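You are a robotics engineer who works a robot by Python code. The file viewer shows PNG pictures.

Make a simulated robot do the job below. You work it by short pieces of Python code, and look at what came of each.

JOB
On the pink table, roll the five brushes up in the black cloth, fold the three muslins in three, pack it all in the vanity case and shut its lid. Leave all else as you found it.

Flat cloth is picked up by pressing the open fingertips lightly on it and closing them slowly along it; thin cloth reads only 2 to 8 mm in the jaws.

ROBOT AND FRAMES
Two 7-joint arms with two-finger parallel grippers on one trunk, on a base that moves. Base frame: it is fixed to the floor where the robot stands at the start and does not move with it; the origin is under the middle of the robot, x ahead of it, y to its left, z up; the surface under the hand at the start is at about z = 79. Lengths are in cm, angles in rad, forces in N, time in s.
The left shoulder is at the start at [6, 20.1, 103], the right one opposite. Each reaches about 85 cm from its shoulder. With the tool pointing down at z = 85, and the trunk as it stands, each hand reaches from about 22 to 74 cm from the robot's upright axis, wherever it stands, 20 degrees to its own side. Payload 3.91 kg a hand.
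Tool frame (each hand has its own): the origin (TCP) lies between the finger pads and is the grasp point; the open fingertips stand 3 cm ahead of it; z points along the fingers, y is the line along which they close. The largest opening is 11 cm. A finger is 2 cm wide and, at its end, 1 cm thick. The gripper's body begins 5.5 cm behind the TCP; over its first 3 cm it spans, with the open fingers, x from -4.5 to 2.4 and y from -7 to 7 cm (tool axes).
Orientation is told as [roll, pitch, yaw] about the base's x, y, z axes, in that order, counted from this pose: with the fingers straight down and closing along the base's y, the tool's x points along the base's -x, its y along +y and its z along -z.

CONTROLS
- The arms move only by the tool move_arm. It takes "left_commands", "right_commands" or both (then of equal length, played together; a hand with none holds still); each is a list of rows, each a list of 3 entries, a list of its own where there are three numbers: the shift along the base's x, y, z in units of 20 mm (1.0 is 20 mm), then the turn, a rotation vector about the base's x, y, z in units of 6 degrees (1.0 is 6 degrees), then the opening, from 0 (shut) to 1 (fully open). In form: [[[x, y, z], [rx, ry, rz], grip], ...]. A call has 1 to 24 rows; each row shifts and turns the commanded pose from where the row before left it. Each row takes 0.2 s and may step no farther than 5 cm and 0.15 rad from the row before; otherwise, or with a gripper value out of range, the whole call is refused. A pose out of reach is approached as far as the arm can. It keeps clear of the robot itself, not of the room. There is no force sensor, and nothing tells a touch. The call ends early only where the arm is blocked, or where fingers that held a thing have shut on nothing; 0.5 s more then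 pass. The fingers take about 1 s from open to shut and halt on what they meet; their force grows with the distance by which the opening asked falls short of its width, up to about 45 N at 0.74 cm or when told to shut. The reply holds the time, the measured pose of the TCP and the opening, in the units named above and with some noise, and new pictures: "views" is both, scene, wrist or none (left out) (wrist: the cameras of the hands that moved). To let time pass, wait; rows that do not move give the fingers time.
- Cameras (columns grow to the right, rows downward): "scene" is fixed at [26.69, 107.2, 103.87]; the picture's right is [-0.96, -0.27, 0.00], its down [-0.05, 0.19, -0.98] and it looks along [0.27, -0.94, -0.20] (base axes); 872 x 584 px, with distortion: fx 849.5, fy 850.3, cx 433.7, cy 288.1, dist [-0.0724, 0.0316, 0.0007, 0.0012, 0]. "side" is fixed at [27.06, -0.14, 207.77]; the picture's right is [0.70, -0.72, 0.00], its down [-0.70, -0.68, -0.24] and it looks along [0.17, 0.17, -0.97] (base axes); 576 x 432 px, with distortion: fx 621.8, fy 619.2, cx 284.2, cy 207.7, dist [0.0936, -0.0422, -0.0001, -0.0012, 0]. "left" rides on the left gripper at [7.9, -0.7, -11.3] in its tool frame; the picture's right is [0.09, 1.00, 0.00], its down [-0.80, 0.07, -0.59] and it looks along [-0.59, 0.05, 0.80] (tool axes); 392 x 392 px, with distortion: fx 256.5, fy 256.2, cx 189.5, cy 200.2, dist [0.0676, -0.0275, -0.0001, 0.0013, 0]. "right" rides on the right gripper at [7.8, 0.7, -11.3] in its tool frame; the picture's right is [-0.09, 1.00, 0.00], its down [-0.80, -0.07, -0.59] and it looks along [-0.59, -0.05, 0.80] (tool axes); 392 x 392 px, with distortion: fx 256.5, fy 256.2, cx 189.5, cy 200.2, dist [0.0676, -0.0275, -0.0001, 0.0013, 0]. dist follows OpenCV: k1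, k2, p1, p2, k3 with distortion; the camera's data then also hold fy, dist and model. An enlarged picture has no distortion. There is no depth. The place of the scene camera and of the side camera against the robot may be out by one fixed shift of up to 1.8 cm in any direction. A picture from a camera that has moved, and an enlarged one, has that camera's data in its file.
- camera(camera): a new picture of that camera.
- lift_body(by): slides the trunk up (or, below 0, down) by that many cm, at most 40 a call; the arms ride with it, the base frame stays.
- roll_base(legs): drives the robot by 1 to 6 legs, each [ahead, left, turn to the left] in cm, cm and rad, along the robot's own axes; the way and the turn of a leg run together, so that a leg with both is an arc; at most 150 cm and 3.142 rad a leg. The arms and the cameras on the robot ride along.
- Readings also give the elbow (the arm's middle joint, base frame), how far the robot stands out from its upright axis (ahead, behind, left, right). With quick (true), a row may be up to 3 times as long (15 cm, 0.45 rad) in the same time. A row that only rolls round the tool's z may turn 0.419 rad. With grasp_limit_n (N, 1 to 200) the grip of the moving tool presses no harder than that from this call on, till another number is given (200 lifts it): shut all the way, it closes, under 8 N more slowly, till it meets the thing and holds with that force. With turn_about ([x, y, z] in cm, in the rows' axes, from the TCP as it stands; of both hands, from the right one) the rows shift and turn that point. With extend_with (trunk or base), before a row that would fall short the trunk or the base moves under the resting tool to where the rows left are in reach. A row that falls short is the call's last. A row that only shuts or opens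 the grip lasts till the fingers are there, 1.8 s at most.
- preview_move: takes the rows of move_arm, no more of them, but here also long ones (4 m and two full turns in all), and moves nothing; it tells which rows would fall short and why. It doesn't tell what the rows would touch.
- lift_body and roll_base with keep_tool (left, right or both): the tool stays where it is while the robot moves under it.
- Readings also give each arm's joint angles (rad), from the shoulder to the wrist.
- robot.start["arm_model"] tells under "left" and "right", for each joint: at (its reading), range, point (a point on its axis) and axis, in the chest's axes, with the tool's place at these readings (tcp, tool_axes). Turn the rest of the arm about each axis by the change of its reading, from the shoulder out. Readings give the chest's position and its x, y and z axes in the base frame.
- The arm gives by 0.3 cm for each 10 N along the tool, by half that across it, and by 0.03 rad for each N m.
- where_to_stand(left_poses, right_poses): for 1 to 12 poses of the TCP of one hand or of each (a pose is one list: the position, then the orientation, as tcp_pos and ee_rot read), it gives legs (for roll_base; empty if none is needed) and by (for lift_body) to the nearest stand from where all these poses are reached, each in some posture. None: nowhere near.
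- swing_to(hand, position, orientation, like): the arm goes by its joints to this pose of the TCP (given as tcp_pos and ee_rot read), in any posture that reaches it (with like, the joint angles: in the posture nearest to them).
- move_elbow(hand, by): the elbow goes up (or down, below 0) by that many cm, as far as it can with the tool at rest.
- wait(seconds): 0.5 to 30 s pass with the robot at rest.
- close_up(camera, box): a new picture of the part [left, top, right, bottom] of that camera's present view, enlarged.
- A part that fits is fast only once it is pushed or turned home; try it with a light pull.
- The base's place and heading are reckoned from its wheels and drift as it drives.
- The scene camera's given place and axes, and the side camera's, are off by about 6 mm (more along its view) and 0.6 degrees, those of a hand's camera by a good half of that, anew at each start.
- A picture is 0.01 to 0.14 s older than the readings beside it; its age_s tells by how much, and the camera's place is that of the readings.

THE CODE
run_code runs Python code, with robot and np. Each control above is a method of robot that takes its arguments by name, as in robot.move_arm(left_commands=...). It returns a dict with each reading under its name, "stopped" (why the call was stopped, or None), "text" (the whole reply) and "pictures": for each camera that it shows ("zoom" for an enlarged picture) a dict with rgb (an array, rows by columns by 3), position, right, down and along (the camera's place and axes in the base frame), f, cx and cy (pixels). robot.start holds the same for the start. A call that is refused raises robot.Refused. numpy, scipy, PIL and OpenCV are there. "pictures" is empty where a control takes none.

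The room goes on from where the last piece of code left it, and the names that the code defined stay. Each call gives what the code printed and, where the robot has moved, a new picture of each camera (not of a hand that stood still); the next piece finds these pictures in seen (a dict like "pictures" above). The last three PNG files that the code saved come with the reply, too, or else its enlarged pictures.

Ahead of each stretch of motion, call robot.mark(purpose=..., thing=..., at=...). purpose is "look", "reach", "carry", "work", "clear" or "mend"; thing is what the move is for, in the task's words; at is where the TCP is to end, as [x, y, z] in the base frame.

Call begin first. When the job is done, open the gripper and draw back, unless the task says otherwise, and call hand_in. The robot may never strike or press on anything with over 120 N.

Request:
begin()

```text
The code runs in /workdir/runs/start0.
clock: 0.0
left_tcp_pos: [45.15, 41.88, 96.2]
left_ee_rot: [0.002, -0.005, 0.0]
left_width: 11.0
left_joint angles: [0.281, 0.414, -0.094, 1.536, -0.342, 1.087, -0.222]
left_elbow: [19.0, 34.3, 130.7]
right_tcp_pos: [46.86, 4.34, 93.66]
right_ee_rot: [-0.002, -0.002, -0.002]
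right_width: 11.0
right_joint angles: [-0.768, 0.88, -0.354, 1.44, -0.024, 1.03, 0.529]
right_elbow: [24.7, -10.5, 129.4]
trunk travel left (down, up): [-47.4, 11.6]
robot x, y, heading: [-0.1, -0.2, 0.002]
stands out: [52.0, 29.0, 49.0, 29.0]
chest position: [-0.82, 1.14, 103.47]
chest axes: [[1.0, 0.0001, 0.0079], [0.0, 0.9999, -0.011], [-0.0079, 0.011, 0.9999]]
at 0 s; pictures: scene, right, left, side
```

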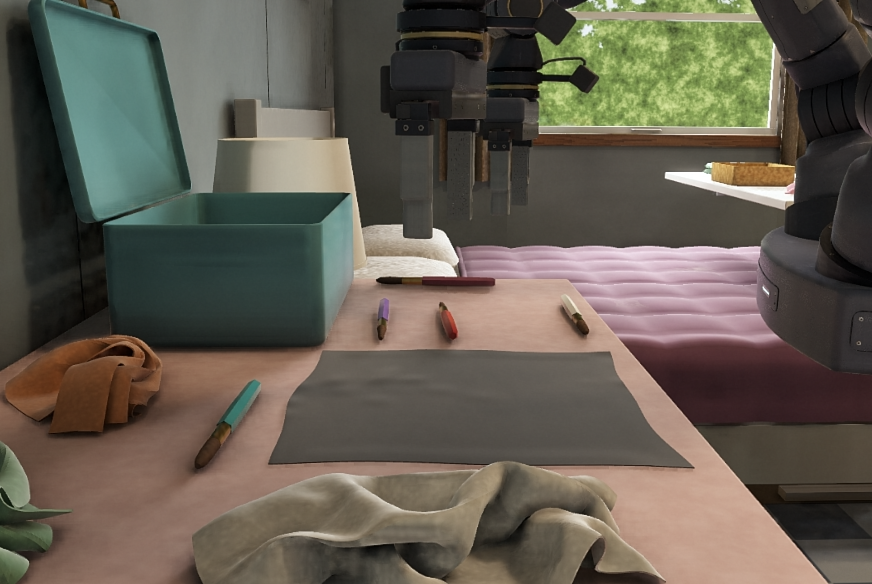

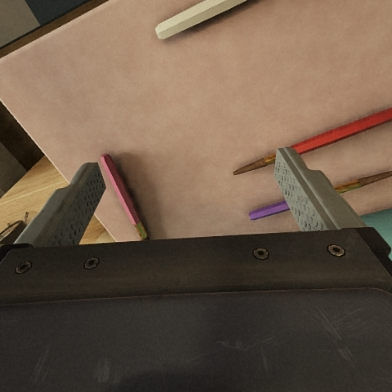

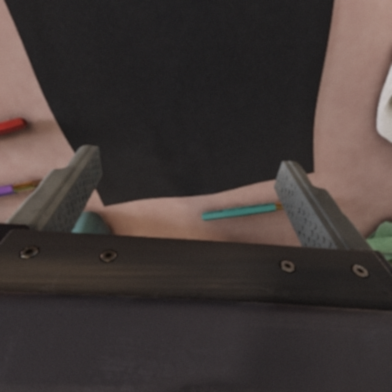

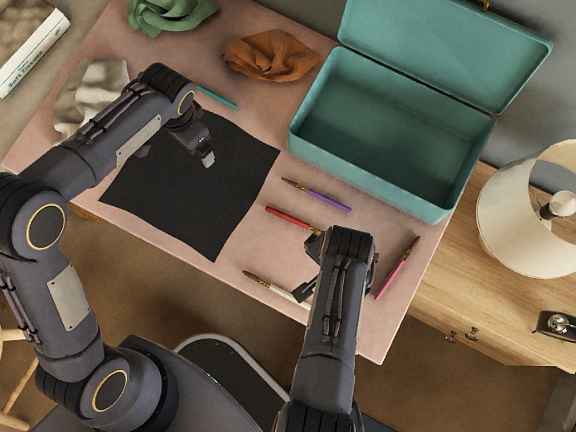

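```python
import json, cv2
from PIL import Image
s=robot.start
print(s.keys())
for k,v in s.items():
    if k not in('pictures','text'): print(k, v)
for k,p in s['pictures'].items():
    print(k,{a:(b if a!='rgb' else b.shape) for a,b in p.items()})
z=robot.close_up(camera='side',box=[0,0,288,216]); Image.fromarray(z['pictures']['zoom']['rgb']).save('a.png')
print({a:(b if a!='rgb' else b.shape) for a,b in z['pictures']['zoom'].items()})
z=robot.close_up(camera='side',box=[260,0,576,237]); Image.fromarray(z['pictures']['zoom']['rgb']).save('b.png')
z=robot.close_up(camera='side',box=[180,150,468,366]); Image.fromarray(z['pictures']['zoom']['rgb']).save('c.png')
```

```text
dict_keys(['stopped', 'text', 'clock', 'left_tcp_pos', 'left_ee_rot', 'left_width', 'left_joint angles', 'left_elbow', 'right_tcp_pos', 'right_ee_rot', 'right_width', 'right_joint angles', 'right_elbow', 'trunk travel left (down, up)', 'robot x, y, heading', 'stands out', 'chest position', 'chest axes', 'pictures', 'arm_model'])
stopped None
clock 0.0
left_tcp_pos [45.15, 41.88, 96.2]
left_ee_rot [0.002, -0.005, 0.0]
left_width 11.0
left_joint angles [0.281, 0.414, -0.094, 1.536, -0.342, 1.087, -0.222]
left_elbow [19.0, 34.3, 130.7]
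right_tcp_pos [46.86, 4.34, 93.66]
right_ee_rot [-0.002, -0.002, -0.002]
right_width 11.0
right_joint angles [-0.768, 0.88, -0.354, 1.44, -0.024, 1.03, 0.529]
right_elbow [24.7, -10.5, 129.4]
trunk travel left (down, up) [-47.4, 11.6]
robot x, y, heading [-0.1, -0.2, 0.002]
stands out [52.0, 29.0, 49.0, 29.0]
chest position [-0.82, 1.14, 103.47]
chest axes [[1.0, 0.0001, 0.0079], [0.0, 0.9999, -0.011], [-0.0079, 0.011, 0.9999]]
arm_model {'left': {'at': [0.28117, 0.41312, -0.09425, 1.53554, -0.34226, 1.08769, -0.22166], 'range': [[-2.25147, 2.25147], [-1.46608, 2.05949], [-2.56563, 2.56563], [0.03491, 2.6529], [-2.86234, 2.86234], [-2.00713, 2.00713], [-3.00197, 3.00197]], 'point': [[6.69, 13.66, -15.54], [6.81, 19.01, -0.36], [10.79, 23.16, 7.99], [20.07, 32.85, 27.48], [28.65, 34.9, 22.8], [46.88, 39.26, 12.86], [46.81, 39.43, 5.86]], 'axis': [[0.0075, 0.3325, 0.9431], [-0.28, 0.9061, -0.3172], [-0.3922, -0.4096, -0.8237], [-0.3613, 0.892, -0.2716], [-0.8593, -0.2054, 0.4685], [-0.2188, 0.9754, 0.0263], [0.0102, -0.0246, 0.9997]], 'slides': [False, False, False, False, False, False, False], 'tcp': [46.67, 39.77, -7.63], 'tool_axes': [[-1.0, 0.0008, 0.0102], [0.0011, 0.9997, 0.0246], [-0.0102, 0.0246, -0.9997]]}, 'right': {'at': [-0.76829, 0.88017, -0.35465, 1.44059, -0.02443, 1.02992, 0.52971], 'range': [[-2.25147, 2.25147], [-1.46608, 2.05949], [-2.56563, 2.56563], [0.03491, 2.6529], [-2.86234, 2.86234], [-2.00713, 2.00713], [-3.00197, 3.00197]], 'point': [[6.69, -15.58, -15.86], [6.81, -21.27, -0.81], [12.49, -18.47, 7.11], [25.76, -11.94, 25.58], [33.08, -7.52, 20.42], [48.63, 1.87, 9.46], [48.53, 2.01, 2.47]], 'axis': [[-0.0074, 0.3533, -0.9355], [-0.6929, 0.6727, 0.2595], [0.5605, 0.2761, 0.7807], [-0.4923, 0.8692, 0.046], [0.733, 0.4425, -0.5166], [-0.5036, 0.8636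, 0.0251], [-0.0145, 0.0206, -0.9997]], 'slides': [False, False, False, False, False, False, False], 'tcp': [48.33, 2.29, -11.03], 'tool_axes': [[-0.9999, 0.0016, 0.0145], [0.0019, 0.9998, 0.0206], [-0.0145, 0.0206, -0.9997]]}}
scene {'position': array([ 26.69, 107.2 , 103.87]), 'right': array([-0.9627, -0.2705,  0.    ]), 'down': array([-0.0545,  0.1938, -0.9795]), 'along': array([ 0.265 , -0.943 , -0.2013]), 'f': 849.5, 'cx': 433.7, 'cy': 288.1, 'fy': 850.3, 'dist': array([-0.0724,  0.0316,  0.0007,  0.0012,  0.    ]), 'model': 'radial', 'age_s': 0.031, 'rgb': (584, 872, 3)}
right {'position': array([ 38.99,   5.12, 104.91]), 'right': array([8.880e-02, 9.961e-01, 4.000e-04]), 'down': array([ 0.7997, -0.0716,  0.5962]), 'along': array([ 0.5939, -0.0526, -0.8028]), 'f': 256.5, 'cx': 189.5, 'cy': 200.2, 'fy': 256.2, 'dist': array([ 0.0676, -0.0275, -0.0001,  0.0013,  0.    ]), 'model': 'radial', 'age_s': 0.037, 'rgb': (392, 392, 3)}
left {'position': array([ 37.26,  41.17, 107.46]), 'right': array([-0.088 ,  0.9961,  0.0037]), 'down': array([0.7971, 0.0682, 0.6   ]), 'along': array([ 0.5975,  0.0557, -0.8   ]), 'f': 256.5, 'cx': 189.5, 'cy': 200.2, 'fy': 256.2, 'dist': array([ 0.0676, -0.0275, -0.0001,  0.0013,  0.    ]), 'model': 'radial', 'age_s': 0.044, 'rgb': (392, 392, 3)}
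side {'position': array([ 2.7060e+01, -1.4000e-01,  2.0777e+02]), 'right': array([ 0.6963, -0.7178,  0.    ]), 'down': array([-0.697 , -0.6761, -0.239 ]), 'along': array([ 0.1716,  0.1664, -0.971 ]), 'f': 621.8, 'cx': 284.2, 'cy': 207.7, 'fy': 619.2, 'dist': array([ 0.0936, -0.0422, -0.0001, -0.0012,  0.    ]), 'model': 'radial', 'age_s': 0.024, 'rgb': (432, 576, 3)}
{'position': array([ 2.7060e+01, -1.4000e-01,  2.0777e+02]), 'right': array([ 0.6963, -0.7178,  0.    ]), 'down': array([-0.697 , -0.6761, -0.239 ]), 'along': array([ 0.1716,  0.1664, -0.971 ]), 'f': 1259.3, 'cx': 566.5, 'cy': 418.2, 'age_s': 0.024, 'rgb': (435, 576, 3)}
at 0 s; pictures: a.png, b.png, c.png
```

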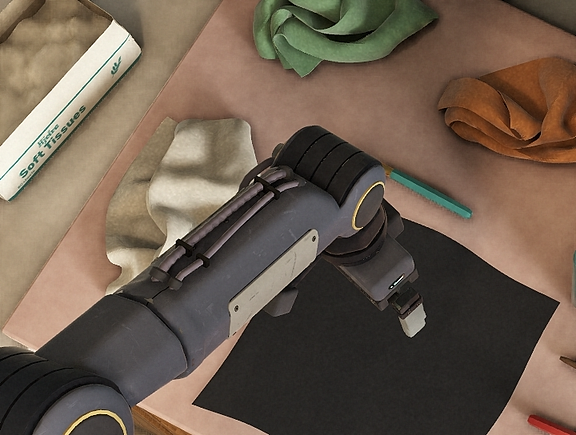

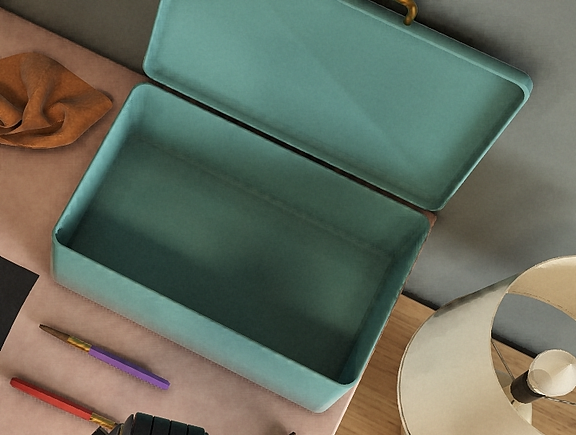

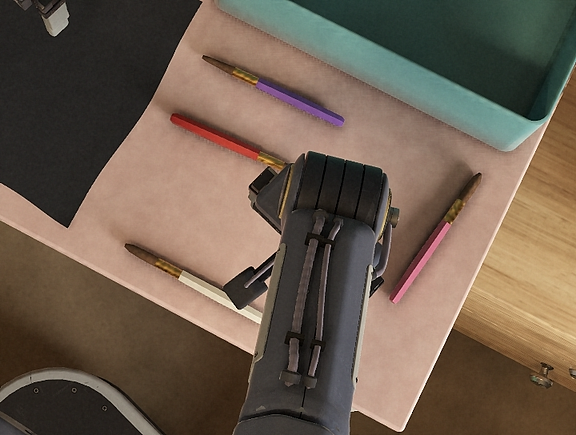

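```python
def Kd(p):
    K=np.array([[p['f'],0,p['cx']],[0,p.get('fy',p['f']),p['cy']],[0,0,1.]])
    d=np.array(p.get('dist',np.zeros(5)),float)
    return K,d
def Rm(p): return np.array([p['right'],p['down'],p['along']],float)
def proj(p,X):
    X=np.atleast_2d(np.array(X,float))
    c=(X-np.array(p['position']))@Rm(p).T
    x=c[:,0]/c[:,2]; y=c[:,1]/c[:,2]
    K,d=Kd(p); r2=x*x+y*y
    rad=1+d[0]*r2+d[1]*r2*r2+d[4]*r2**3
    xd=x*rad+2*d[2]*x*y+d[3]*(r2+2*x*x); yd=y*rad+d[2]*(r2+2*y*y)+2*d[3]*x*y
    uv=np.stack([K[0,0]*xd+K[0,2],K[1,1]*yd+K[1,2]],1)
    uv[(c[:,2]<=0)|(r2>2.0)]=-1e4
    return uv
def ray(p,u,v):
    K,d=Kd(p)
    xy=cv2.undistortPoints(np.array([[[u,v]]],float),K,d)[0,0]
    r=np.array([xy[0],xy[1],1.])@Rm(p)
    return np.array(p['position'],float),r/np.linalg.norm(r)
def hit(p,u,v,z=79.):
    o,r=ray(p,u,v); return o+r*(z-o[2])/r[2]
def tri(*obs):
    A=np.zeros((3,3));b=np.zeros(3);R=[]
    for p,u,v in obs:
        o,r=ray(p,u,v);M=np.eye(3)-np.outer(r,r);A+=M;b+=M@o;R.append((o,M))
    X=np.linalg.solve(A,b)
    return X,[round(float(np.linalg.norm(M@(X-o))),2) for o,M in R]
def top(p,xr=(15,95),yr=(-25,95),z=79.,sc=8,grid=10,name=None):
    # image: up = +x, left = +y
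    xs=np.arange(xr[1],xr[0],-1/sc); ys=np.arange(yr[1],yr[0],-1/sc)
    Y,X=np.meshgrid(ys,xs)
    uv=proj(p,np.stack([X.ravel(),Y.ravel(),np.full(X.size,z)],1)).astype(np.float32)
    im=cv2.remap(np.ascontiguousarray(p['rgb']),uv[:,0].reshape(X.shape),uv[:,1].reshape(X.shape),cv2.INTER_CUBIC)
    if grid:
        ov=im.copy()
        for x in np.arange(np.ceil(xr[0]/grid)*grid,xr[1],grid):
            r=int(round((xr[1]-x)*sc)); cv2.line(ov,(0,r),(im.shape[1],r),(255,255,0),1)
        for y in np.arange(np.ceil(yr[0]/grid)*grid,yr[1],grid):
            c=int(round((yr[1]-y)*sc)); cv2.line(ov,(c,0),(c,im.shape[0]),(255,255,0),1)
        im=cv2.addWeighted(im,0.7,ov,0.3,0)
        for x in np.arange(np.ceil(xr[0]/grid)*grid,xr[1],grid):
            r=int(round((xr[1]-x)*sc)); cv2.putText(im,'%g'%x,(2,r-2),0,0.4,(255,255,0),1)
        for y in np.arange(np.ceil(yr[0]/grid)*grid,yr[1],grid):
            c=int(round((yr[1]-y)*sc)); cv2.putText(im,'%g'%y,(c+2,12),0,0.4,(255,255,0),1)
    if name: Image.fromarray(im).save(name)
    return im
S0=robot.start['pictures']
top(S0['side'],name='a.png')
top(S0['scene'],name='b.png')
z=robot.close_up(camera='scene',box=[0,290,436,584]); Image.fromarray(z['pictures']['zoom']['rgb']).save('c.png')
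```

```text
at 0 s; pictures: a.png, b.png, c.png
```

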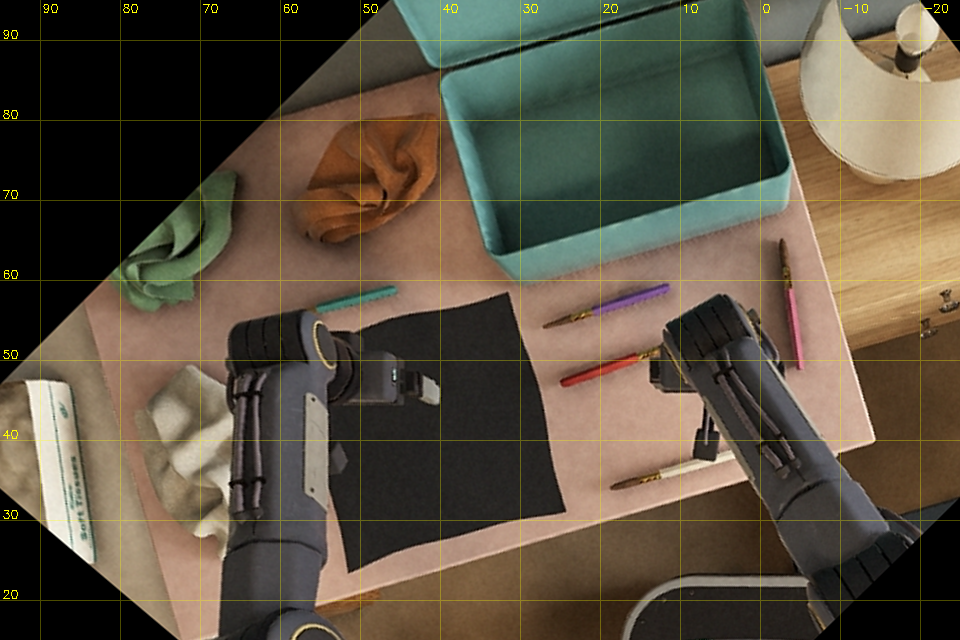

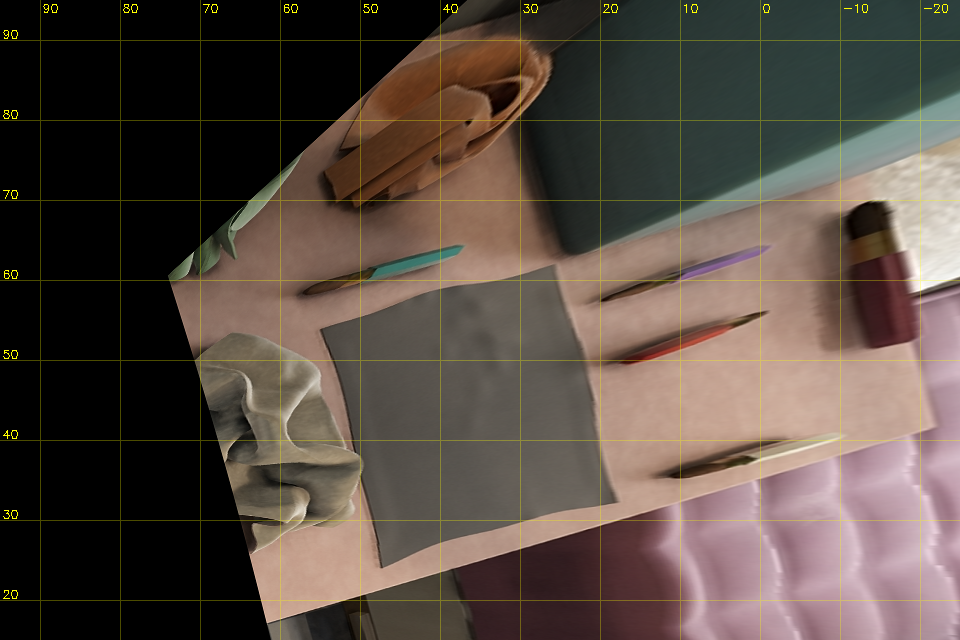

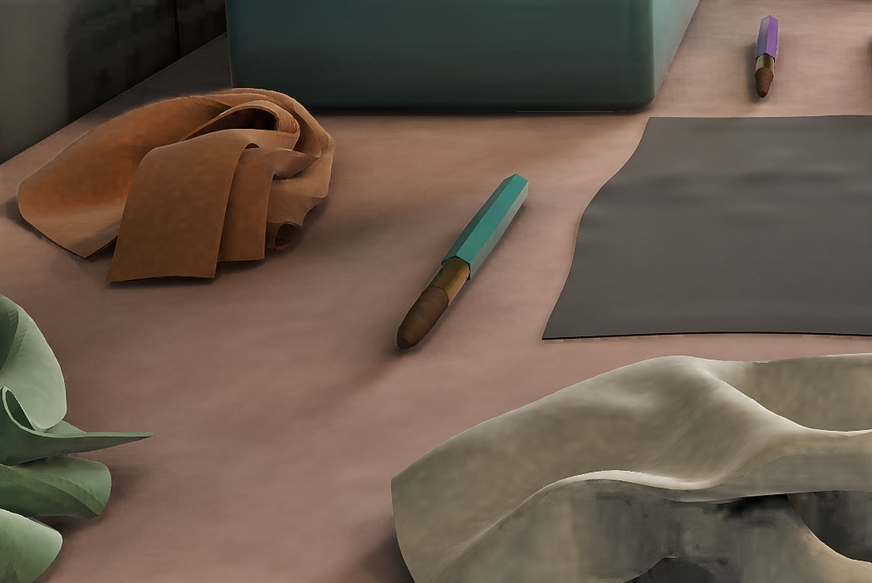

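```python
def zoom(cam,box,name=None):
    z=robot.close_up(camera=cam,box=[int(b) for b in box])['pictures']['zoom']
    if name: Image.fromarray(z['rgb']).save(name)
    return z
za=zoom('side',[0,170,340,432],'a.png')
zb=zoom('scene',[0,0,500,360],'b.png')
zc=zoom('scene',[500,200,872,584],'c.png')
sd,scn,L0,R0=S0['side'],S0['scene'],S0['left'],S0['right']
print('cloth FR',tri((sd,280,150),(scn,322,351),(L0,105,205)))
print('cloth FR',tri((sd,280,150),(L0,105,205)),hit(L0,105,205))
print('cloth NR',tri((sd,214,262),(scn,611,352)))
print('cloth NL',tri((sd,98,201),(scn,694,468)))
print('red tip',tri((R0,234,173),(scn,437,301)),hit(R0,234,173,79.6))
print('purple end',tri((R0,250,215),(sd,351,210)),hit(R0,250,215,79.6))
print('pink end',tri((R0,105,156),(sd,377,298)),tri((R0,105,156),(scn,494,282)),hit(R0,105,156,79.6))
print('teal end',tri((L0,203,216),(sd,237,107)),tri((L0,203,216),(scn,256,384)),hit(L0,203,216,79.6))
print('red end',tri((L0,24,123),(sd,266,208)),tri((L0,24,123),(scn,454,335)),hit(L0,24,123,79.6))
```

```text
cloth FR (array([58.88521059, 31.7470018 , 80.5548219 ]), [0.84, 0.57, 0.32])
cloth FR (array([58.5765581 , 31.68318733, 80.53512384]), [0.57, 0.57]) [60.35770677 31.46780571 79.        ]
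cloth NR (array([31.44820643, 23.98414442, 80.62234258]), [0.26, 0.26])
cloth NL (array([23.79994004, 50.71549076, 80.36144292]), [0.37, 0.37])
red tip (array([53.72400265,  8.667405  , 81.10480053]), [0.27, 0.27]) [54.32597572  8.83791284 79.6       ]
purple end (array([58.70605891, 10.76519221, 81.90023264]), [0.35, 0.35]) [60.75348422 10.95371597 79.6       ]
pink end (array([49.33519255, -4.56730008, 81.9064065 ]), [0.65, 0.65]) (array([49.76151606, -4.34311113, 81.48450203]), [0.28, 0.28]) [50.95968821 -5.11903089 79.6       ]
teal end (array([58.43121387, 44.65328835, 82.10407046]), [0.27, 0.27]) (array([59.6220102 , 45.08946832, 81.28024853]), [0.25, 0.25]) [60.7073302 45.2711404 79.6      ]
red end (array([47.76394474, 24.71294586, 80.57252823]), [0.98, 0.98]) (array([47.82647284, 25.65150181, 81.79215118]), [0.38, 0.38]) [49.17551751 24.31333775 79.6       ]
at 0 s; pictures: a.png, b.png, c.png
```

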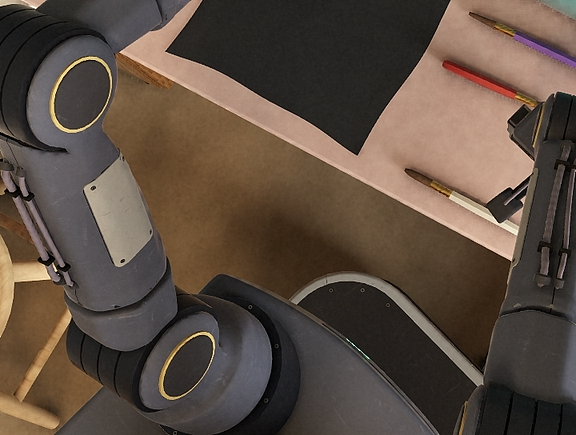

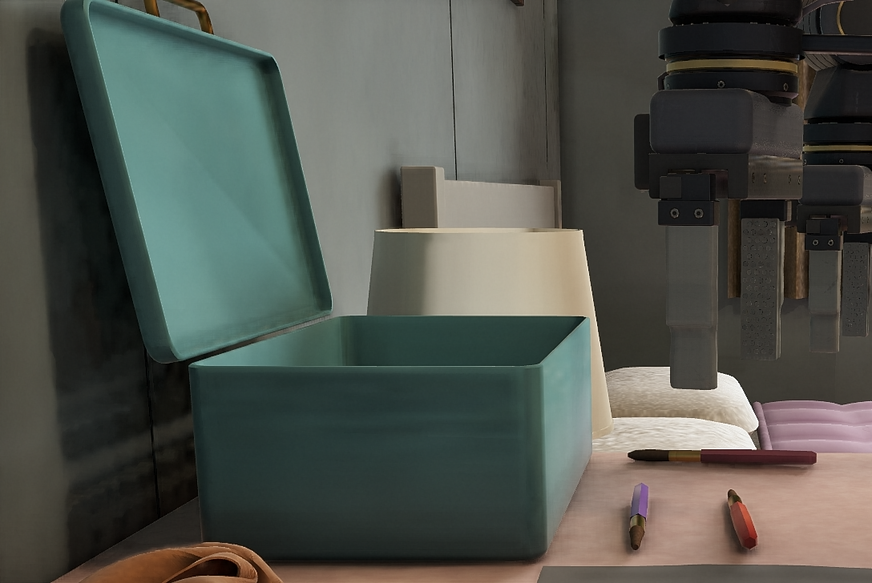

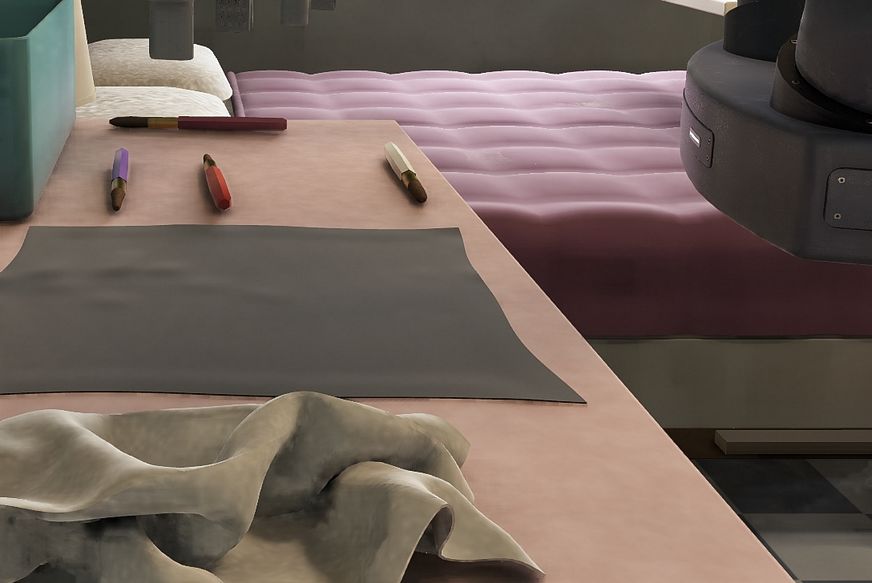

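```python
Z1=zoom('scene',[380,100,560,250],'a.png')
Z2=zoom('left',[0,0,392,260],'b.png')
Z3=zoom('right',[0,0,392,260],'c.png')
for z in (Z1,Z2,Z3): print(z['rgb'].shape,z['f'],z['cx'],z['cy'])
```

```text
(583, 872, 3) 3285.5 294.8 730.7
(392, 392, 3) 264.4 190.2 204.3
(392, 392, 3) 264.4 190.2 204.3
at 0 s; pictures: a.png, b.png, c.png
```

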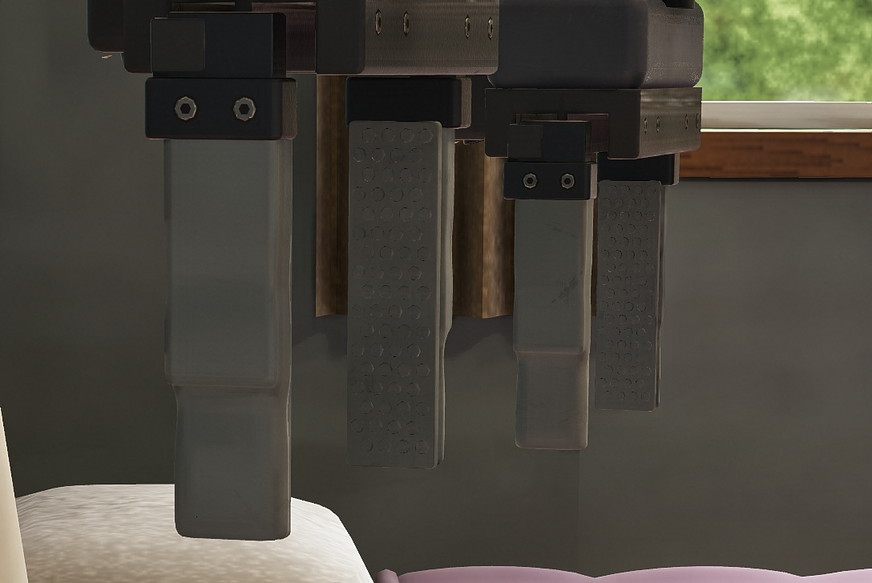

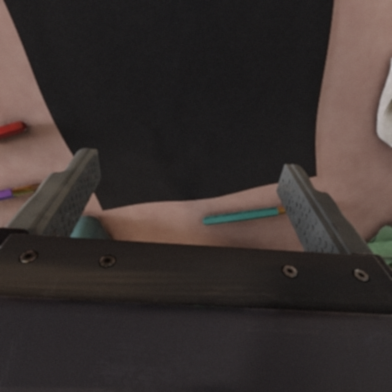

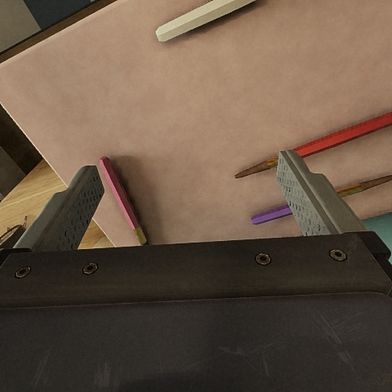

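```python
Z4=zoom('left',[0,100,140,240])
Z5=zoom('left',[190,120,330,260])
Z6=zoom('right',[60,130,200,270])
Z7=zoom('right',[210,100,350,240])
Z8=zoom('right',[0,0,196,196])
Z9=zoom('left',[252,30,392,170])
def tile(zs,name,n=2):
    ims=[z['rgb'] if isinstance(z,dict) else z for z in zs]
    h=max(i.shape[0] for i in ims); w=max(i.shape[1] for i in ims)
    out=np.zeros((h*((len(ims)+n-1)//n),w*n,3),np.uint8)
    for k,i in enumerate(ims): out[(k//n)*h:(k//n)*h+i.shape[0],(k%n)*w:(k%n)*w+i.shape[1]]=i
    Image.fromarray(out).save(name)
tile([Z4,Z5,Z6,Z7],'a.png')
Z10=zoom('scene',[300,260,630,380],'b.png')
Z11=zoom('side',[180,80,372,224],'c.png')
```

```text
at 0 s; pictures: a.png, b.png, c.png
```

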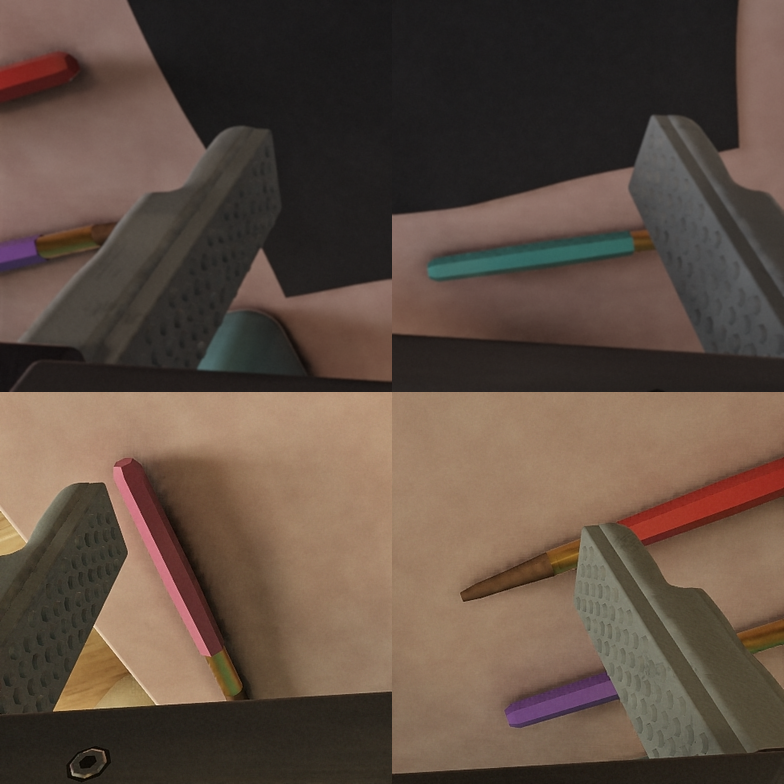

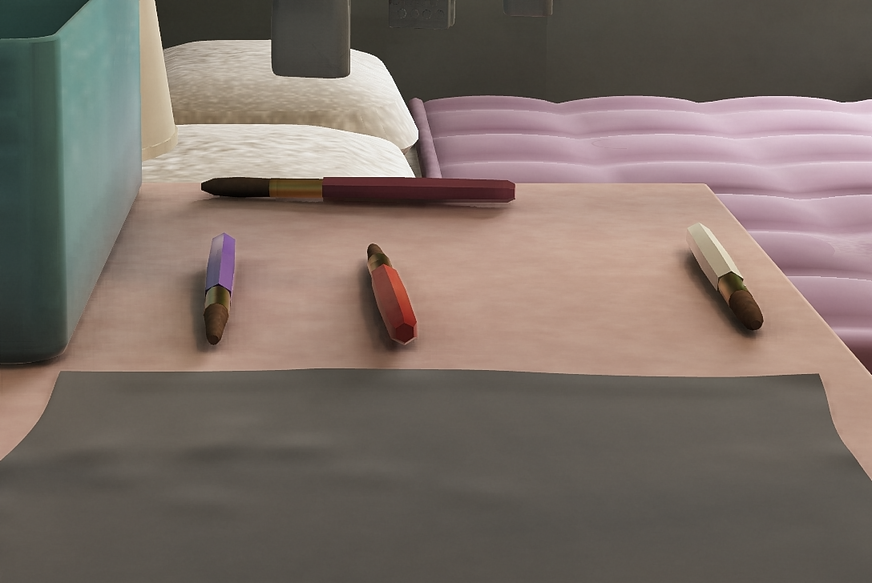

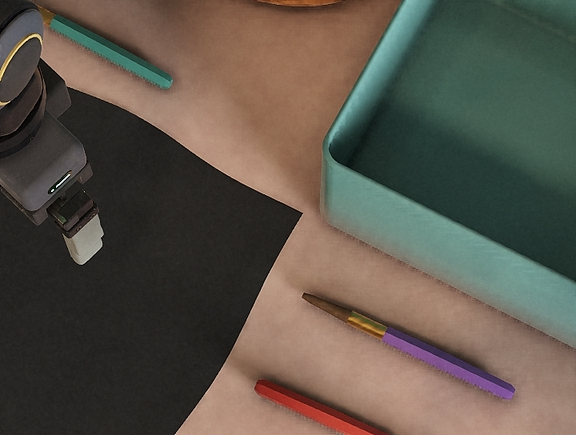

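```python
Z12=zoom('side',[240,225,432,369],'a.png')
Z13=zoom('scene',[170,360,420,490],'b.png')
Z14=zoom('side',[60,150,252,294],'c.png')
```

```text
at 0 s; pictures: a.png, b.png, c.png
```

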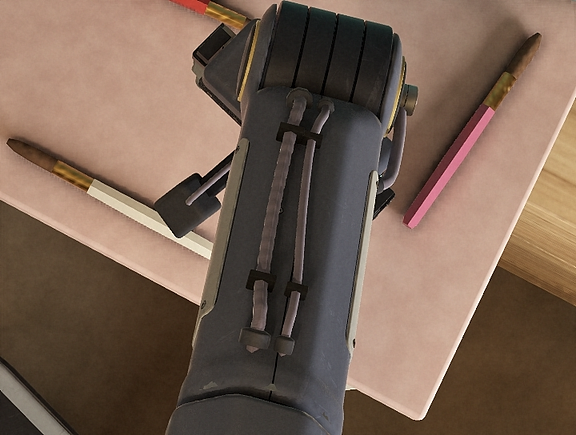

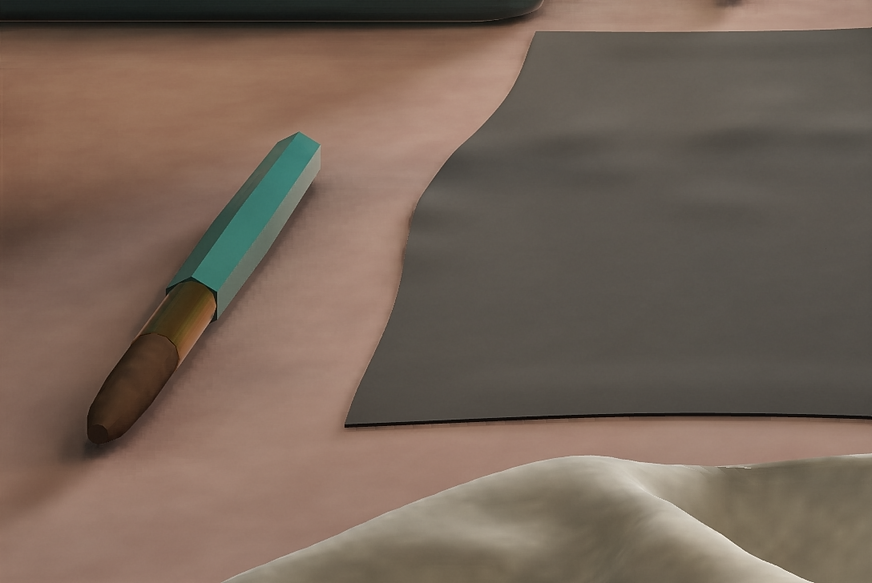

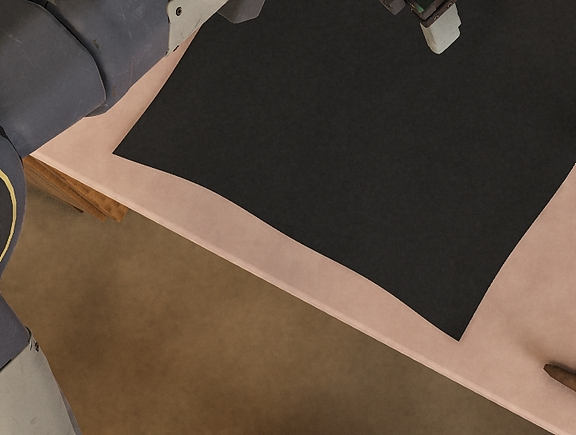

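```python
Z15=zoom('scene',[600,400,800,534],'a.png')
tile([Z8,Z9],'b.png')
Z16=zoom('side',[280,0,568,226],'c.png')
```

```text
at 0 s; pictures: a.png, b.png, c.png
```

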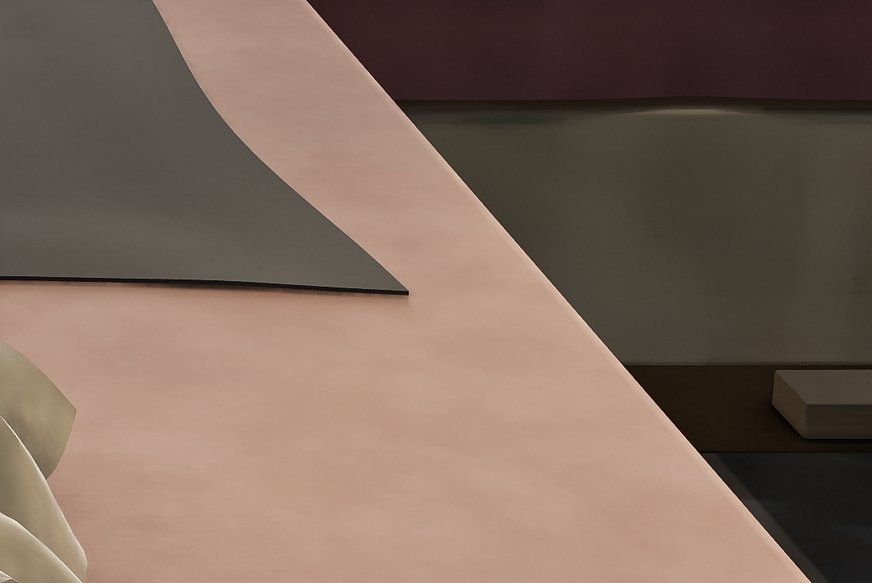

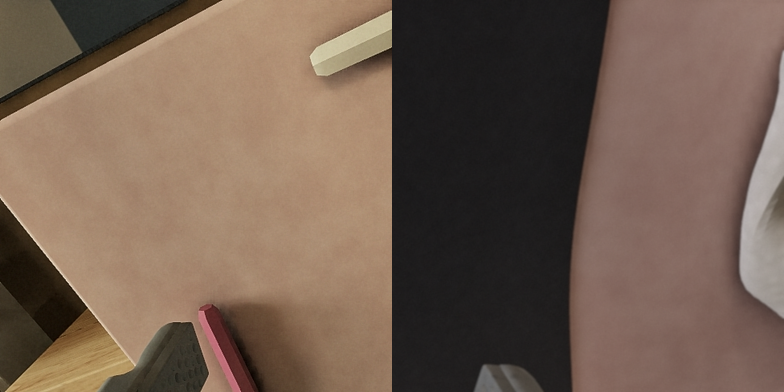

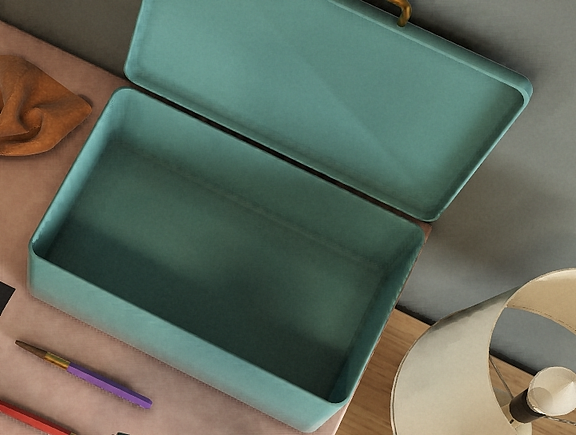

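```python
from scipy.spatial.transform import Rotation as Rot
from scipy.optimize import least_squares
R_T0=np.diag([-1.,1,-1])
def toolR(rpy): return Rot.from_euler('xyz',rpy).as_matrix()@R_T0
def nrm(p,u,v):
    K,d=Kd(p); return cv2.undistortPoints(np.array([[[u,v]]],float),K,d)[0,0]
obs={
'cFR':[('left',Z4,286,297),('scene',Z10,61,372),('scene',Z13,536,31),('side',Z11,303,213)],
'cFL':[('left',Z5,347,148),('scene',Z13,345,424)],
'cNR':[('scene',Z10,819,374),('side',Z14,459,342)],
'cNL':[('scene',Z15,408,291),('side',Z14,112,153)],
'red_end':[('left',Z4,75,66),('scene',Z10,404,332),('side',Z11,256,386)],
'red_tip':[('right',Z7,71,205),('scene',Z10,373,247)],
'pur_end':[('right',Z7,116,323),('side',Z11,514,392),('scene',Z10,224,245)],
'pur_tip':[('scene',Z10,214,340),('side',Z11,304,296)],
'pur_j':[('left',Z4,37,251),('side',Z11,385,333)],
'teal_end':[('left',Z5,36,268),('side',Z11,171,83),('scene',Z13,300,156)],
'teal_j':[('left',Z5,241,241),('side',Z11,52,20),('scene',Z13,192,304)],
'pink_end':[('right',Z6,126,74),('scene',Z10,515,191),('side',Z12,409,224)],
'pink_j':[('right',Z6,215,259),('scene',Z10,323,189),('side',Z12,490,108)],
'pink_tip':[('scene',Z10,202,186),('side',Z12,539,35)],
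'cream_end':[('right',Z8,316,62),('scene',Z10,696,235)],
'cream_tip':[('scene',Z10,756,324),('side',Z12,8,142)],
}
def tp(h,x,y,z,s=robot.start): return np.array(s[h+'_tcp_pos'])+toolR(s[h+'_ee_rot'])@np.array([x,y,z])
known=[('scene',Z1,176,537,tp('left',-1,6.5,3)),('scene',Z1,278,539,tp('left',1,6.5,3)),('scene',Z1,347,465,tp('left',-1,-5.5,3)),('scene',Z1,438,467,tp('left',1,-5.5,3)),
('scene',Z1,515,447,tp('right',-1,6.5,3)),('scene',Z1,580,449,tp('right',1,6.5,3)),('scene',Z1,595,409,tp('right',-1,-5.5,3)),('scene',Z1,655,410,tp('right',1,-5.5,3)),
('left',Z4,271,130,tp('left',1,-5.5,3)),('left',Z4,281,210,tp('left',-1,-5.5,3)),('left',Z5,262,116,tp('left',1,5.5,3)),('left',Z5,237,188,tp('left',-1,5.5,3)),
('right',Z6,106,91,tp('right',1,-5.5,3)),('right',Z6,127,160,tp('right',-1,-5.5,3)),('right',Z7,192,135,tp('right',1,5.5,3)),('right',Z7,183,206,tp('right',-1,5.5,3))]
for c,z,u,v,X in known: print(c,(u,v),proj(z,X).round(0))
cams=['scene','side','left','right']; names=list(obs)
def camp(c,x):
    i=cams.index(c); p=S0[c]
    pos=np.array(p['position'])+x[6*i:6*i+3]+(x[24:27] if i<2 else 0)
    R=Rot.from_rotvec(x[6*i+3:6*i+6]).as_matrix()@Rm(p)
    return pos,R
def res(x):
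    r=[]
    for i in range(4):
        r+=list(x[6*i:6*i+3]/(0.5 if i<2 else 0.25)); r+=list(x[6*i+3:6*i+6]/(0.008 if i<2 else 0.005))
    r+=list(x[24:27]/0.9)
    P=x[27:].reshape(-1,3)
    def e(c,z,u,v,X,sg):
        pos,R=camp(c,x); q=R@(X-pos); return list((q[:2]/q[2]-nrm(z,u,v))*q[2]/sg)
    for n,X in zip(names,P):
        for c,z,u,v in obs[n]: r+=e(c,z,u,v,X,0.06 if n[0]=='c' and n[1]!='r' else 0.12)
    for c,z,u,v,X in known: r+=e(c,z,u,v,X,0.12 if c=='scene' else 0.05)
    zc=P[:4,2].mean(); r+=list((P[:4,2]-zc)/0.04); r+=list((P[4:,2]-P[4:,2].mean())/0.1)
    return np.array(r)
x0=np.concatenate([np.zeros(27)]+[tri(*[(z,u,v) for c,z,u,v in obs[n]])[0] for n in names])
sol=least_squares(res,x0); xs=sol.x
print(sol.cost,len(sol.fun)-len(xs)); print(xs[:24].reshape(4,6).round(3),xs[24:27].round(2))
cov=np.linalg.inv(sol.jac.T@sol.jac); sd_=np.sqrt(np.diag(cov))
PT={n:X for n,X in zip(names,xs[27:].reshape(-1,3))}
for (n,X),s_ in zip(PT.items(),sd_[27:].reshape(-1,3)): print(n,X.round(2),s_.round(2))
```

```text
scene (176, 537) [[146. 625.]]
scene (278, 539) [[247. 630.]]
scene (347, 465) [[313. 539.]]
scene (438, 467) [[399. 543.]]
scene (515, 447) [[483. 503.]]
scene (580, 449) [[548. 505.]]
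scene (595, 409) [[561. 456.]]
scene (655, 410) [[619. 458.]]
left (271, 130) [[269. 119.]]
left (281, 210) [[280. 201.]]
left (262, 116) [[253. 105.]]
left (237, 188) [[228. 181.]]
right (106, 91) [[103.  80.]]
right (127, 160) [[129. 156.]]
right (192, 135) [[197. 122.]]
right (183, 206) [[187. 204.]]
24.86663203118969 80
[[-0.051 -0.421 -0.632 -0.002  0.006  0.002]
 [ 0.255  0.186  0.192 -0.009 -0.002  0.004]
 [-0.067 -0.105 -0.276 -0.     0.002 -0.003]
 [-0.24   0.038  0.08   0.001 -0.002 -0.001]] [ 0.66 -0.76 -1.42]
cFR [60.23 31.23 79.08] [0.08 0.09 0.08]
cFL [52.6  58.16 79.09] [0.09 0.12 0.08]
cNR [32.9  23.81 79.11] [0.08 0.13 0.08]
cNL [25.19 50.91 79.09] [0.11 0.16 0.08]
red_end [48.74 24.53 79.65] [0.09 0.12 0.1 ]
red_tip [54.29  8.94 79.56] [0.11 0.13 0.1 ]
pur_end [60.85 11.13 79.61] [0.11 0.11 0.1 ]
pur_tip [55.73 26.69 79.56] [0.11 0.14 0.11]
pur_j [57.77 20.54 79.69] [0.12 0.13 0.12]
teal_end [60.47 44.93 79.6 ] [0.11 0.12 0.1 ]
teal_j [57.86 54.69 79.65] [0.11 0.13 0.1 ]
pink_end [50.72 -5.02 79.66] [0.1  0.13 0.11]
pink_j [60.54 -3.63 79.59] [0.12 0.13 0.11]
pink_tip [66.79 -2.67 79.57] [0.14 0.17 0.11]
cream_end [40.28  2.53 79.6 ] [0.09 0.13 0.11]
cream_tip [35.79 18.31 79.56] [0.1  0.16 0.11]
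at 0 s; pictures: none, as the robot has not moved
```

```python
CAL={c:camp(c,xs) for c in cams}
HC={}
for h in('left','right'):
    pos,R=CAL[h]; R0_=Rm(S0[h])
    HC[h]=(R0_@(pos-S0[h]['position']), R@R0_.T)   # in camera axes
def fix(p,c):
    q=dict(p)
    if c in('scene','side'): pos,R=CAL[c]
    else:
        R0_=Rm(p); pos=np.array(p['position'])+R0_.T@HC[c][0]; R=HC[c][1]@R0_
    q['position']=pos; q['right'],q['down'],q['along']=R
    return q
_zoom=zoom
def zoom(cam,box,name=None): return fix(_zoom(cam,box,name),cam)
def cam(c,name=None):
    p=fix(robot.camera(camera=c)['pictures'][c],c)
    if name: Image.fromarray(p['rgb']).save(name)
    return p
sd=fix(S0['side'],'side'); scn=fix(S0['scene'],'scene')
A=hit(fix(Z12,'side'),421,420); B=hit(fix(Z14,'side'),30,155); print('front edge',A,B,np.degrees(np.arctan2(A[0]-B[0],B[1]-A[1])))
C=hit(fix(Z16,'side'),432,224); print('back right',C, np.degrees(np.arctan2(C[1]-A[1],C[0]-A[0])))
PHI=np.radians(15.7)
U=np.array([np.cos(PHI),np.sin(PHI),0]); V=np.array([-np.sin(PHI),np.cos(PHI),0]); W=np.array([0,0,1.])
TB=np.array([U,V,W])
def T(X): return (np.array(X,float)@TB.T)
def Bf(X): return np.array(X,float)@TB
np.set_printoptions(precision=2,suppress=True,linewidth=160)
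print(T(A),T(B),T(C),T(hit(sd,1,165)))
for n,X in PT.items(): print(n,T(X))
def topT(p,ur=(25,100),vr=(-30,75),z=79.,sc=9,grid=10,name=None):
    q=dict(p); q['position']=T(p['position'])
    for k in('right','down','along'): q[k]=T(p[k])
    return top(q,ur,vr,z,sc,grid,name)
topT(sd,name='a.png')
# case rim corners
z16=fix(Z16,'side')
for nm,a,b in[('NL',(30,250),(325,225)),('FL',(120,87),(104,224)),('NR',(342,405),(352,193)),('FR',(424,226),(196,192))]:
    X,e=tri((z16,*a),(scn,*b)); print(nm,T(X),e)
print('lid top',[ (T(X),e) for X,e in [tri((z16,533,85),(scn,157,30))]])
print('stool', T(hit(sd,0,330,45)),T(hit(sd,33,415,0)),T(hit(sd,45,335,20)),'leg',T(hit(fix(Z14,'side'),124,215,0)),T(hit(fix(Z14,'side'),124,215,50)))
print('base',T(hit(sd,200,334,20)),T(hit(sd,285,395,20)),T(hit(sd,200,334,35)))
```

```text
front edge [ 41.89885813 -14.27678411  79.        ] [21.07141816 54.95622868 79.        ] 16.74291835166738
back right [98.96465971  2.82985699 79.        ] 16.687177271449034
[ 36.47 -25.08  79.  ] [35.16 47.2  79.  ] [ 96.04 -24.06  79.  ] [35.04 63.97 79.  ]
cFR [66.43 13.77 79.08]
cFL [66.37 41.76 79.09]
cNR [38.12 14.02 79.11]
cNL [38.02 42.2  79.09]
red_end [53.56 10.42 79.65]
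red_tip [54.68 -6.09 79.56]
pur_end [61.59 -5.75 79.61]
pur_tip [60.87 10.62 79.56]
pur_j [61.17  4.14 79.69]
teal_end [70.38 26.89 79.6 ]
teal_j [70.5  36.99 79.65]
pink_end [ 47.47 -18.56  79.66]
pink_j [ 57.3  -19.87  79.59]
pink_tip [ 63.58 -20.64  79.57]
cream_end [39.46 -8.47 79.6 ]
cream_tip [39.41  7.94 79.56]
NL [66.51 12.27 91.49] [0.4, 0.4]
FL [87.79 12.81 91.5 ] [0.13, 0.13]
NR [ 67.19 -22.48  91.45] [0.2, 0.2]
FR [ 88.57 -21.86  91.63] [0.01, 0.01]
lid top [(array([ 93.07, -22.24, 113.45]), [0.12, 0.12])]
stool [ 1.33 58.21 45.  ] [-22.14  52.73   0.  ] [ 2.16 56.48 20.  ] leg [39.59 68.37  0.  ] [36.48 49.82 50.  ]
base [23.42 17.35 20.  ] [ 20.36 -12.66  20.  ] [23.69 15.29 35.  ]
at 0 s; pictures: a.png
```

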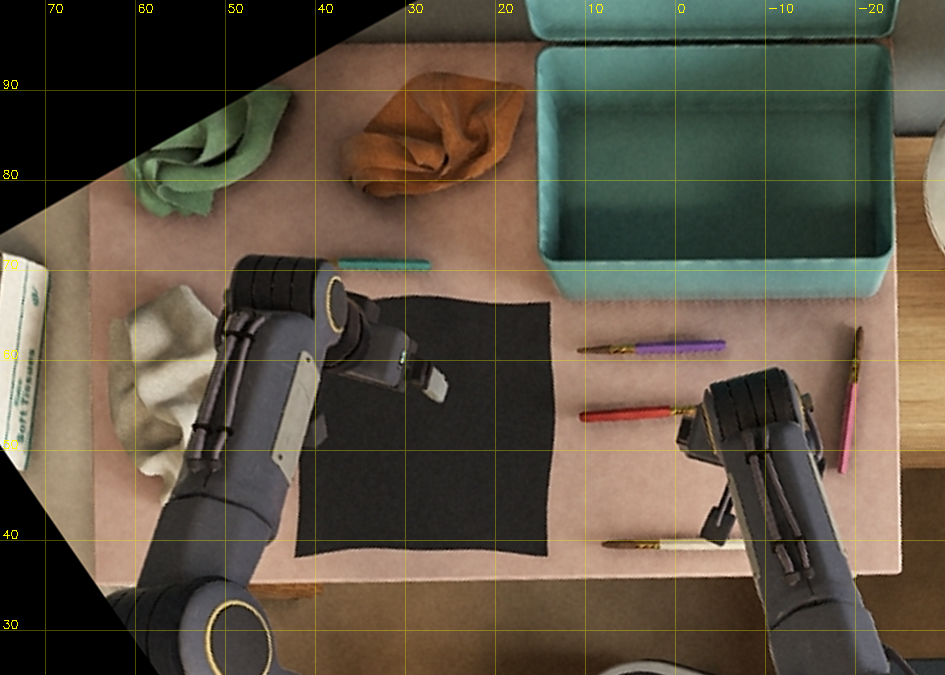

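```python
PHI=np.radians(16.7)
U=np.array([np.cos(PHI),np.sin(PHI),0]); V=np.array([-np.sin(PHI),np.cos(PHI),0]); TB=np.array([U,V,W])
for n,X in PT.items(): print(n,T(X))
AM=robot.start['arm_model']
def fk(h,q):
    m=AM[h]; R=np.eye(3); t=np.zeros(3); pts=[];ax=[]
    for i in range(7):
        a=np.array(m['axis'][i]);a=a/np.linalg.norm(a); p=np.array(m['point'][i])
        pts.append(R@p+t); ax.append(R@a)
        Ri=Rot.from_rotvec(a*(q[i]-m['at'][i])).as_matrix()
        t=R@(p-Ri@p)+t; R=R@Ri
    return R@np.array(m['tcp'])+t, R@np.array(m['tool_axes']).T, np.array(pts), np.array(ax)
def ik(h,q,p,R,it=60):
    q=np.array(q,float); rg=np.array(AM[h]['range'])
    for k in range(it):
        P,Rc,pts,ax=fk(h,q)
        e=np.concatenate([(p-P)/30,Rot.from_matrix(R@Rc.T).as_rotvec()])
        if np.linalg.norm(e)<1e-3: break
        J=np.vstack([np.cross(ax,P-pts).T/30,ax.T])
        w=np.clip(np.minimum(q-rg[:,0],rg[:,1]-q)/0.4,0.05,1)
        Jw=J*w
        dq=w*(Jw.T@np.linalg.solve(Jw@Jw.T+0.002*np.eye(6),e))
        dq*=min(1,0.2/np.abs(dq).max()); q=np.clip(q+dq,rg[:,0],rg[:,1])
    return q,np.linalg.norm(e)
def rx(d): return Rot.from_euler('x',d,degrees=True).as_matrix()
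def ry(d): return Rot.from_euler('y',d,degrees=True).as_matrix()
def rz(d): return Rot.from_euler('z',d,degrees=True).as_matrix()
def Rroll(h,th,lean=18):
    # table axes; th>0: body leans away from the robot; lean: body outward
    s=1 if h=='left' else -1
    return ry(th)@rx(-s*lean)@rz(-s*90)@R_T0
for bu,bv in[(0,18),(3,18),(-3,18)]:
  print('base',bu,bv)
  for h in('left','right'):
    s=1 if h=='left' else -1
    q=np.array(AM[h]['at']); ch=np.array([bu-0.8,bv+1.1,103.5])
    c=np.array([49,28+s*4.5,84.5])
    for k in np.linspace(0,1,10):
        R=ry(0)@rx(-s*18*k)@rz(-s*90*k)@R_T0; q,e=ik(h,q,c-ch,R)
    for th in list(range(0,61,10))+list(range(50,-81,-10)):
        R=Rroll(h,th); q,e=ik(h,q,c-R[:,2]*1-ch,R)
        if th in(60,0,-40,-70) : print(h,th,q,round(e,3),'elbow',fk(h,q)[2][3]+ch)
```

```text
cFR [66.66 12.6  79.08]
cFL [67.09 40.59 79.09]
cNR [38.36 13.35 79.11]
cNL [38.75 41.53 79.09]
red_end [53.73  9.49 79.65]
red_tip [54.57 -7.04 79.56]
pur_end [61.48 -6.82 79.61]
pur_tip [61.05  9.55 79.56]
pur_j [61.23  3.08 79.69]
teal_end [70.83 25.66 79.6 ]
teal_j [71.13 35.76 79.65]
pink_end [ 47.14 -19.38  79.66]
pink_j [ 56.94 -20.87  79.59]
pink_tip [ 63.21 -21.75  79.57]
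cream_end [39.31 -9.15 79.6 ]
cream_tip [39.55  7.26 79.56]
base 0 18
left 0 [ 0.38  0.78  0.54  1.7  -0.56  0.81 -1.15] 0.001 elbow [ 28.3   54.51 122.54]
left 60 [ 0.1   1.33  0.13  0.75 -0.    2.01 -1.22] 0.037 elbow [ 38.72  44.01 109.29]
left 0 [ 0.2   0.73  0.27  1.7  -0.3   0.75 -1.35] 0.0 elbow [ 28.28  50.71 125.22]
left -40 [-0.08  0.64 -0.17  2.18 -0.45 -0.38 -1.34] 0.0 elbow [ 26.26  45.62 129.14]
left -70 [-0.05  0.94 -0.27  2.31 -0.38 -1.31 -1.63] 0.0 elbow [ 33.44  43.33 122.19]
right 0 [-0.28  0.95  0.2   1.52 -0.32  0.72 -0.93] 0.0 elbow [ 32.61  -2.1  123.54]
right 60 [-0.16  1.6   0.4   0.43  0.    2.01 -0.84] 0.023 elbow [ 39.37   3.19 103.56]
right 0 [-0.15  0.98  0.4   1.52 -0.56  0.77 -0.77] 0.001 elbow [ 33.95  -4.88 121.52]
right -40 [-1.19  1.16 -0.84  1.99 -0.65 -0.42 -0.2 ] 0.0 elbow [ 17.84  19.84 125.46]
right -70 [-1.52  1.76 -1.03  2.1   0.2  -0.84 -0.37] 0.0 elbow [  7.83  31.08 108.5 ]
base 3 18
left 0 [ 0.41  0.73  0.55  1.82 -0.57  0.75 -1.12] 0.001 elbow [ 29.8   55.01 123.75]
left 60 [ 0.24  1.29  0.43  0.92 -0.21  1.96 -1.08] 0.0 elbow [ 40.61  48.54 109.05]
left 0 [ 0.63  0.86  0.88  1.82 -0.88  0.9  -0.89] 0.0 elbow [ 29.91  59.69 118.63]
left -40 [ 0.79  0.82  0.85  2.29 -2.48  0.56  0.31] 0.0 elbow [ 26.59  62.28 118.93]
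left -70 [ 1.49  2.06  1.33  2.39 -2.86  0.93 -0.92] 0.043 elbow [11.35 60.88 78.27]
right 0 [-0.29  0.9   0.21  1.64 -0.35  0.65 -0.86] 0.0 elbow [ 34.61  -2.49 124.75]
right 60 [-0.14  1.49  0.35  0.68  0.05  1.88 -0.86] 0.0 elbow [ 42.39   1.34 106.64]
right 0 [-0.31  0.9   0.19  1.64 -0.32  0.65 -0.89] 0.001 elbow [ 34.44  -2.15 124.96]
right -40 [-1.17  1.07 -0.73  2.08 -0.36 -0.39 -0.52] 0.0 elbow [ 20.71  17.67 127.43]
right -70 [-1.51  1.62 -0.89  2.17  0.33 -0.9  -0.6 ] 0.001 elbow [ 11.26  29.98 112.89]
base -3 18
left 0 [ 0.35  0.84  0.53  1.57 -0.55  0.87 -1.19] 0.0 elbow [ 26.82  53.85 121.25]
left 60 [ 0.13  1.38  0.23  0.63 -0.08  2.01 -1.18] 0.121 elbow [ 35.95  44.23 107.62]
left 0 [ 0.75  1.43  1.5   1.57 -1.45  1.51 -0.76] 0.0 elbow [27.5  61.17 99.79]
left -40 [ 1.02  1.48  1.43  2.08 -2.18  1.07 -0.54] 0.001 elbow [20.66 66.14 96.41]
left -70 [ 1.31  2.06  1.43  2.21 -2.86  0.9  -0.9 ] 0.014 elbow [10.5  60.03 78.53]
right 0 [-0.27  1.    0.19  1.4  -0.29  0.78 -0.99] 0.0 elbow [ 30.6   -1.52 122.2 ]
right 60 [-0.17  1.62  0.4   0.34  0.    2.01 -0.85] 0.102 elbow [ 36.3    3.66 102.82]
right 0 [-0.24  1.01  0.24  1.4  -0.35  0.79 -0.95] 0.001 elbow [ 30.91  -2.22 121.76]
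right -40 [-0.99  1.06 -0.66  1.89 -0.49 -0.29 -0.52] 0.0 elbow [ 19.46  15.09 126.65]
right -70 [-1.33  1.6  -0.95  2.02  0.22 -0.87 -0.64] 0.001 elbow [ 11.09  28.86 113.4 ]
at 0 s; pictures: none, as the robot has not moved
```

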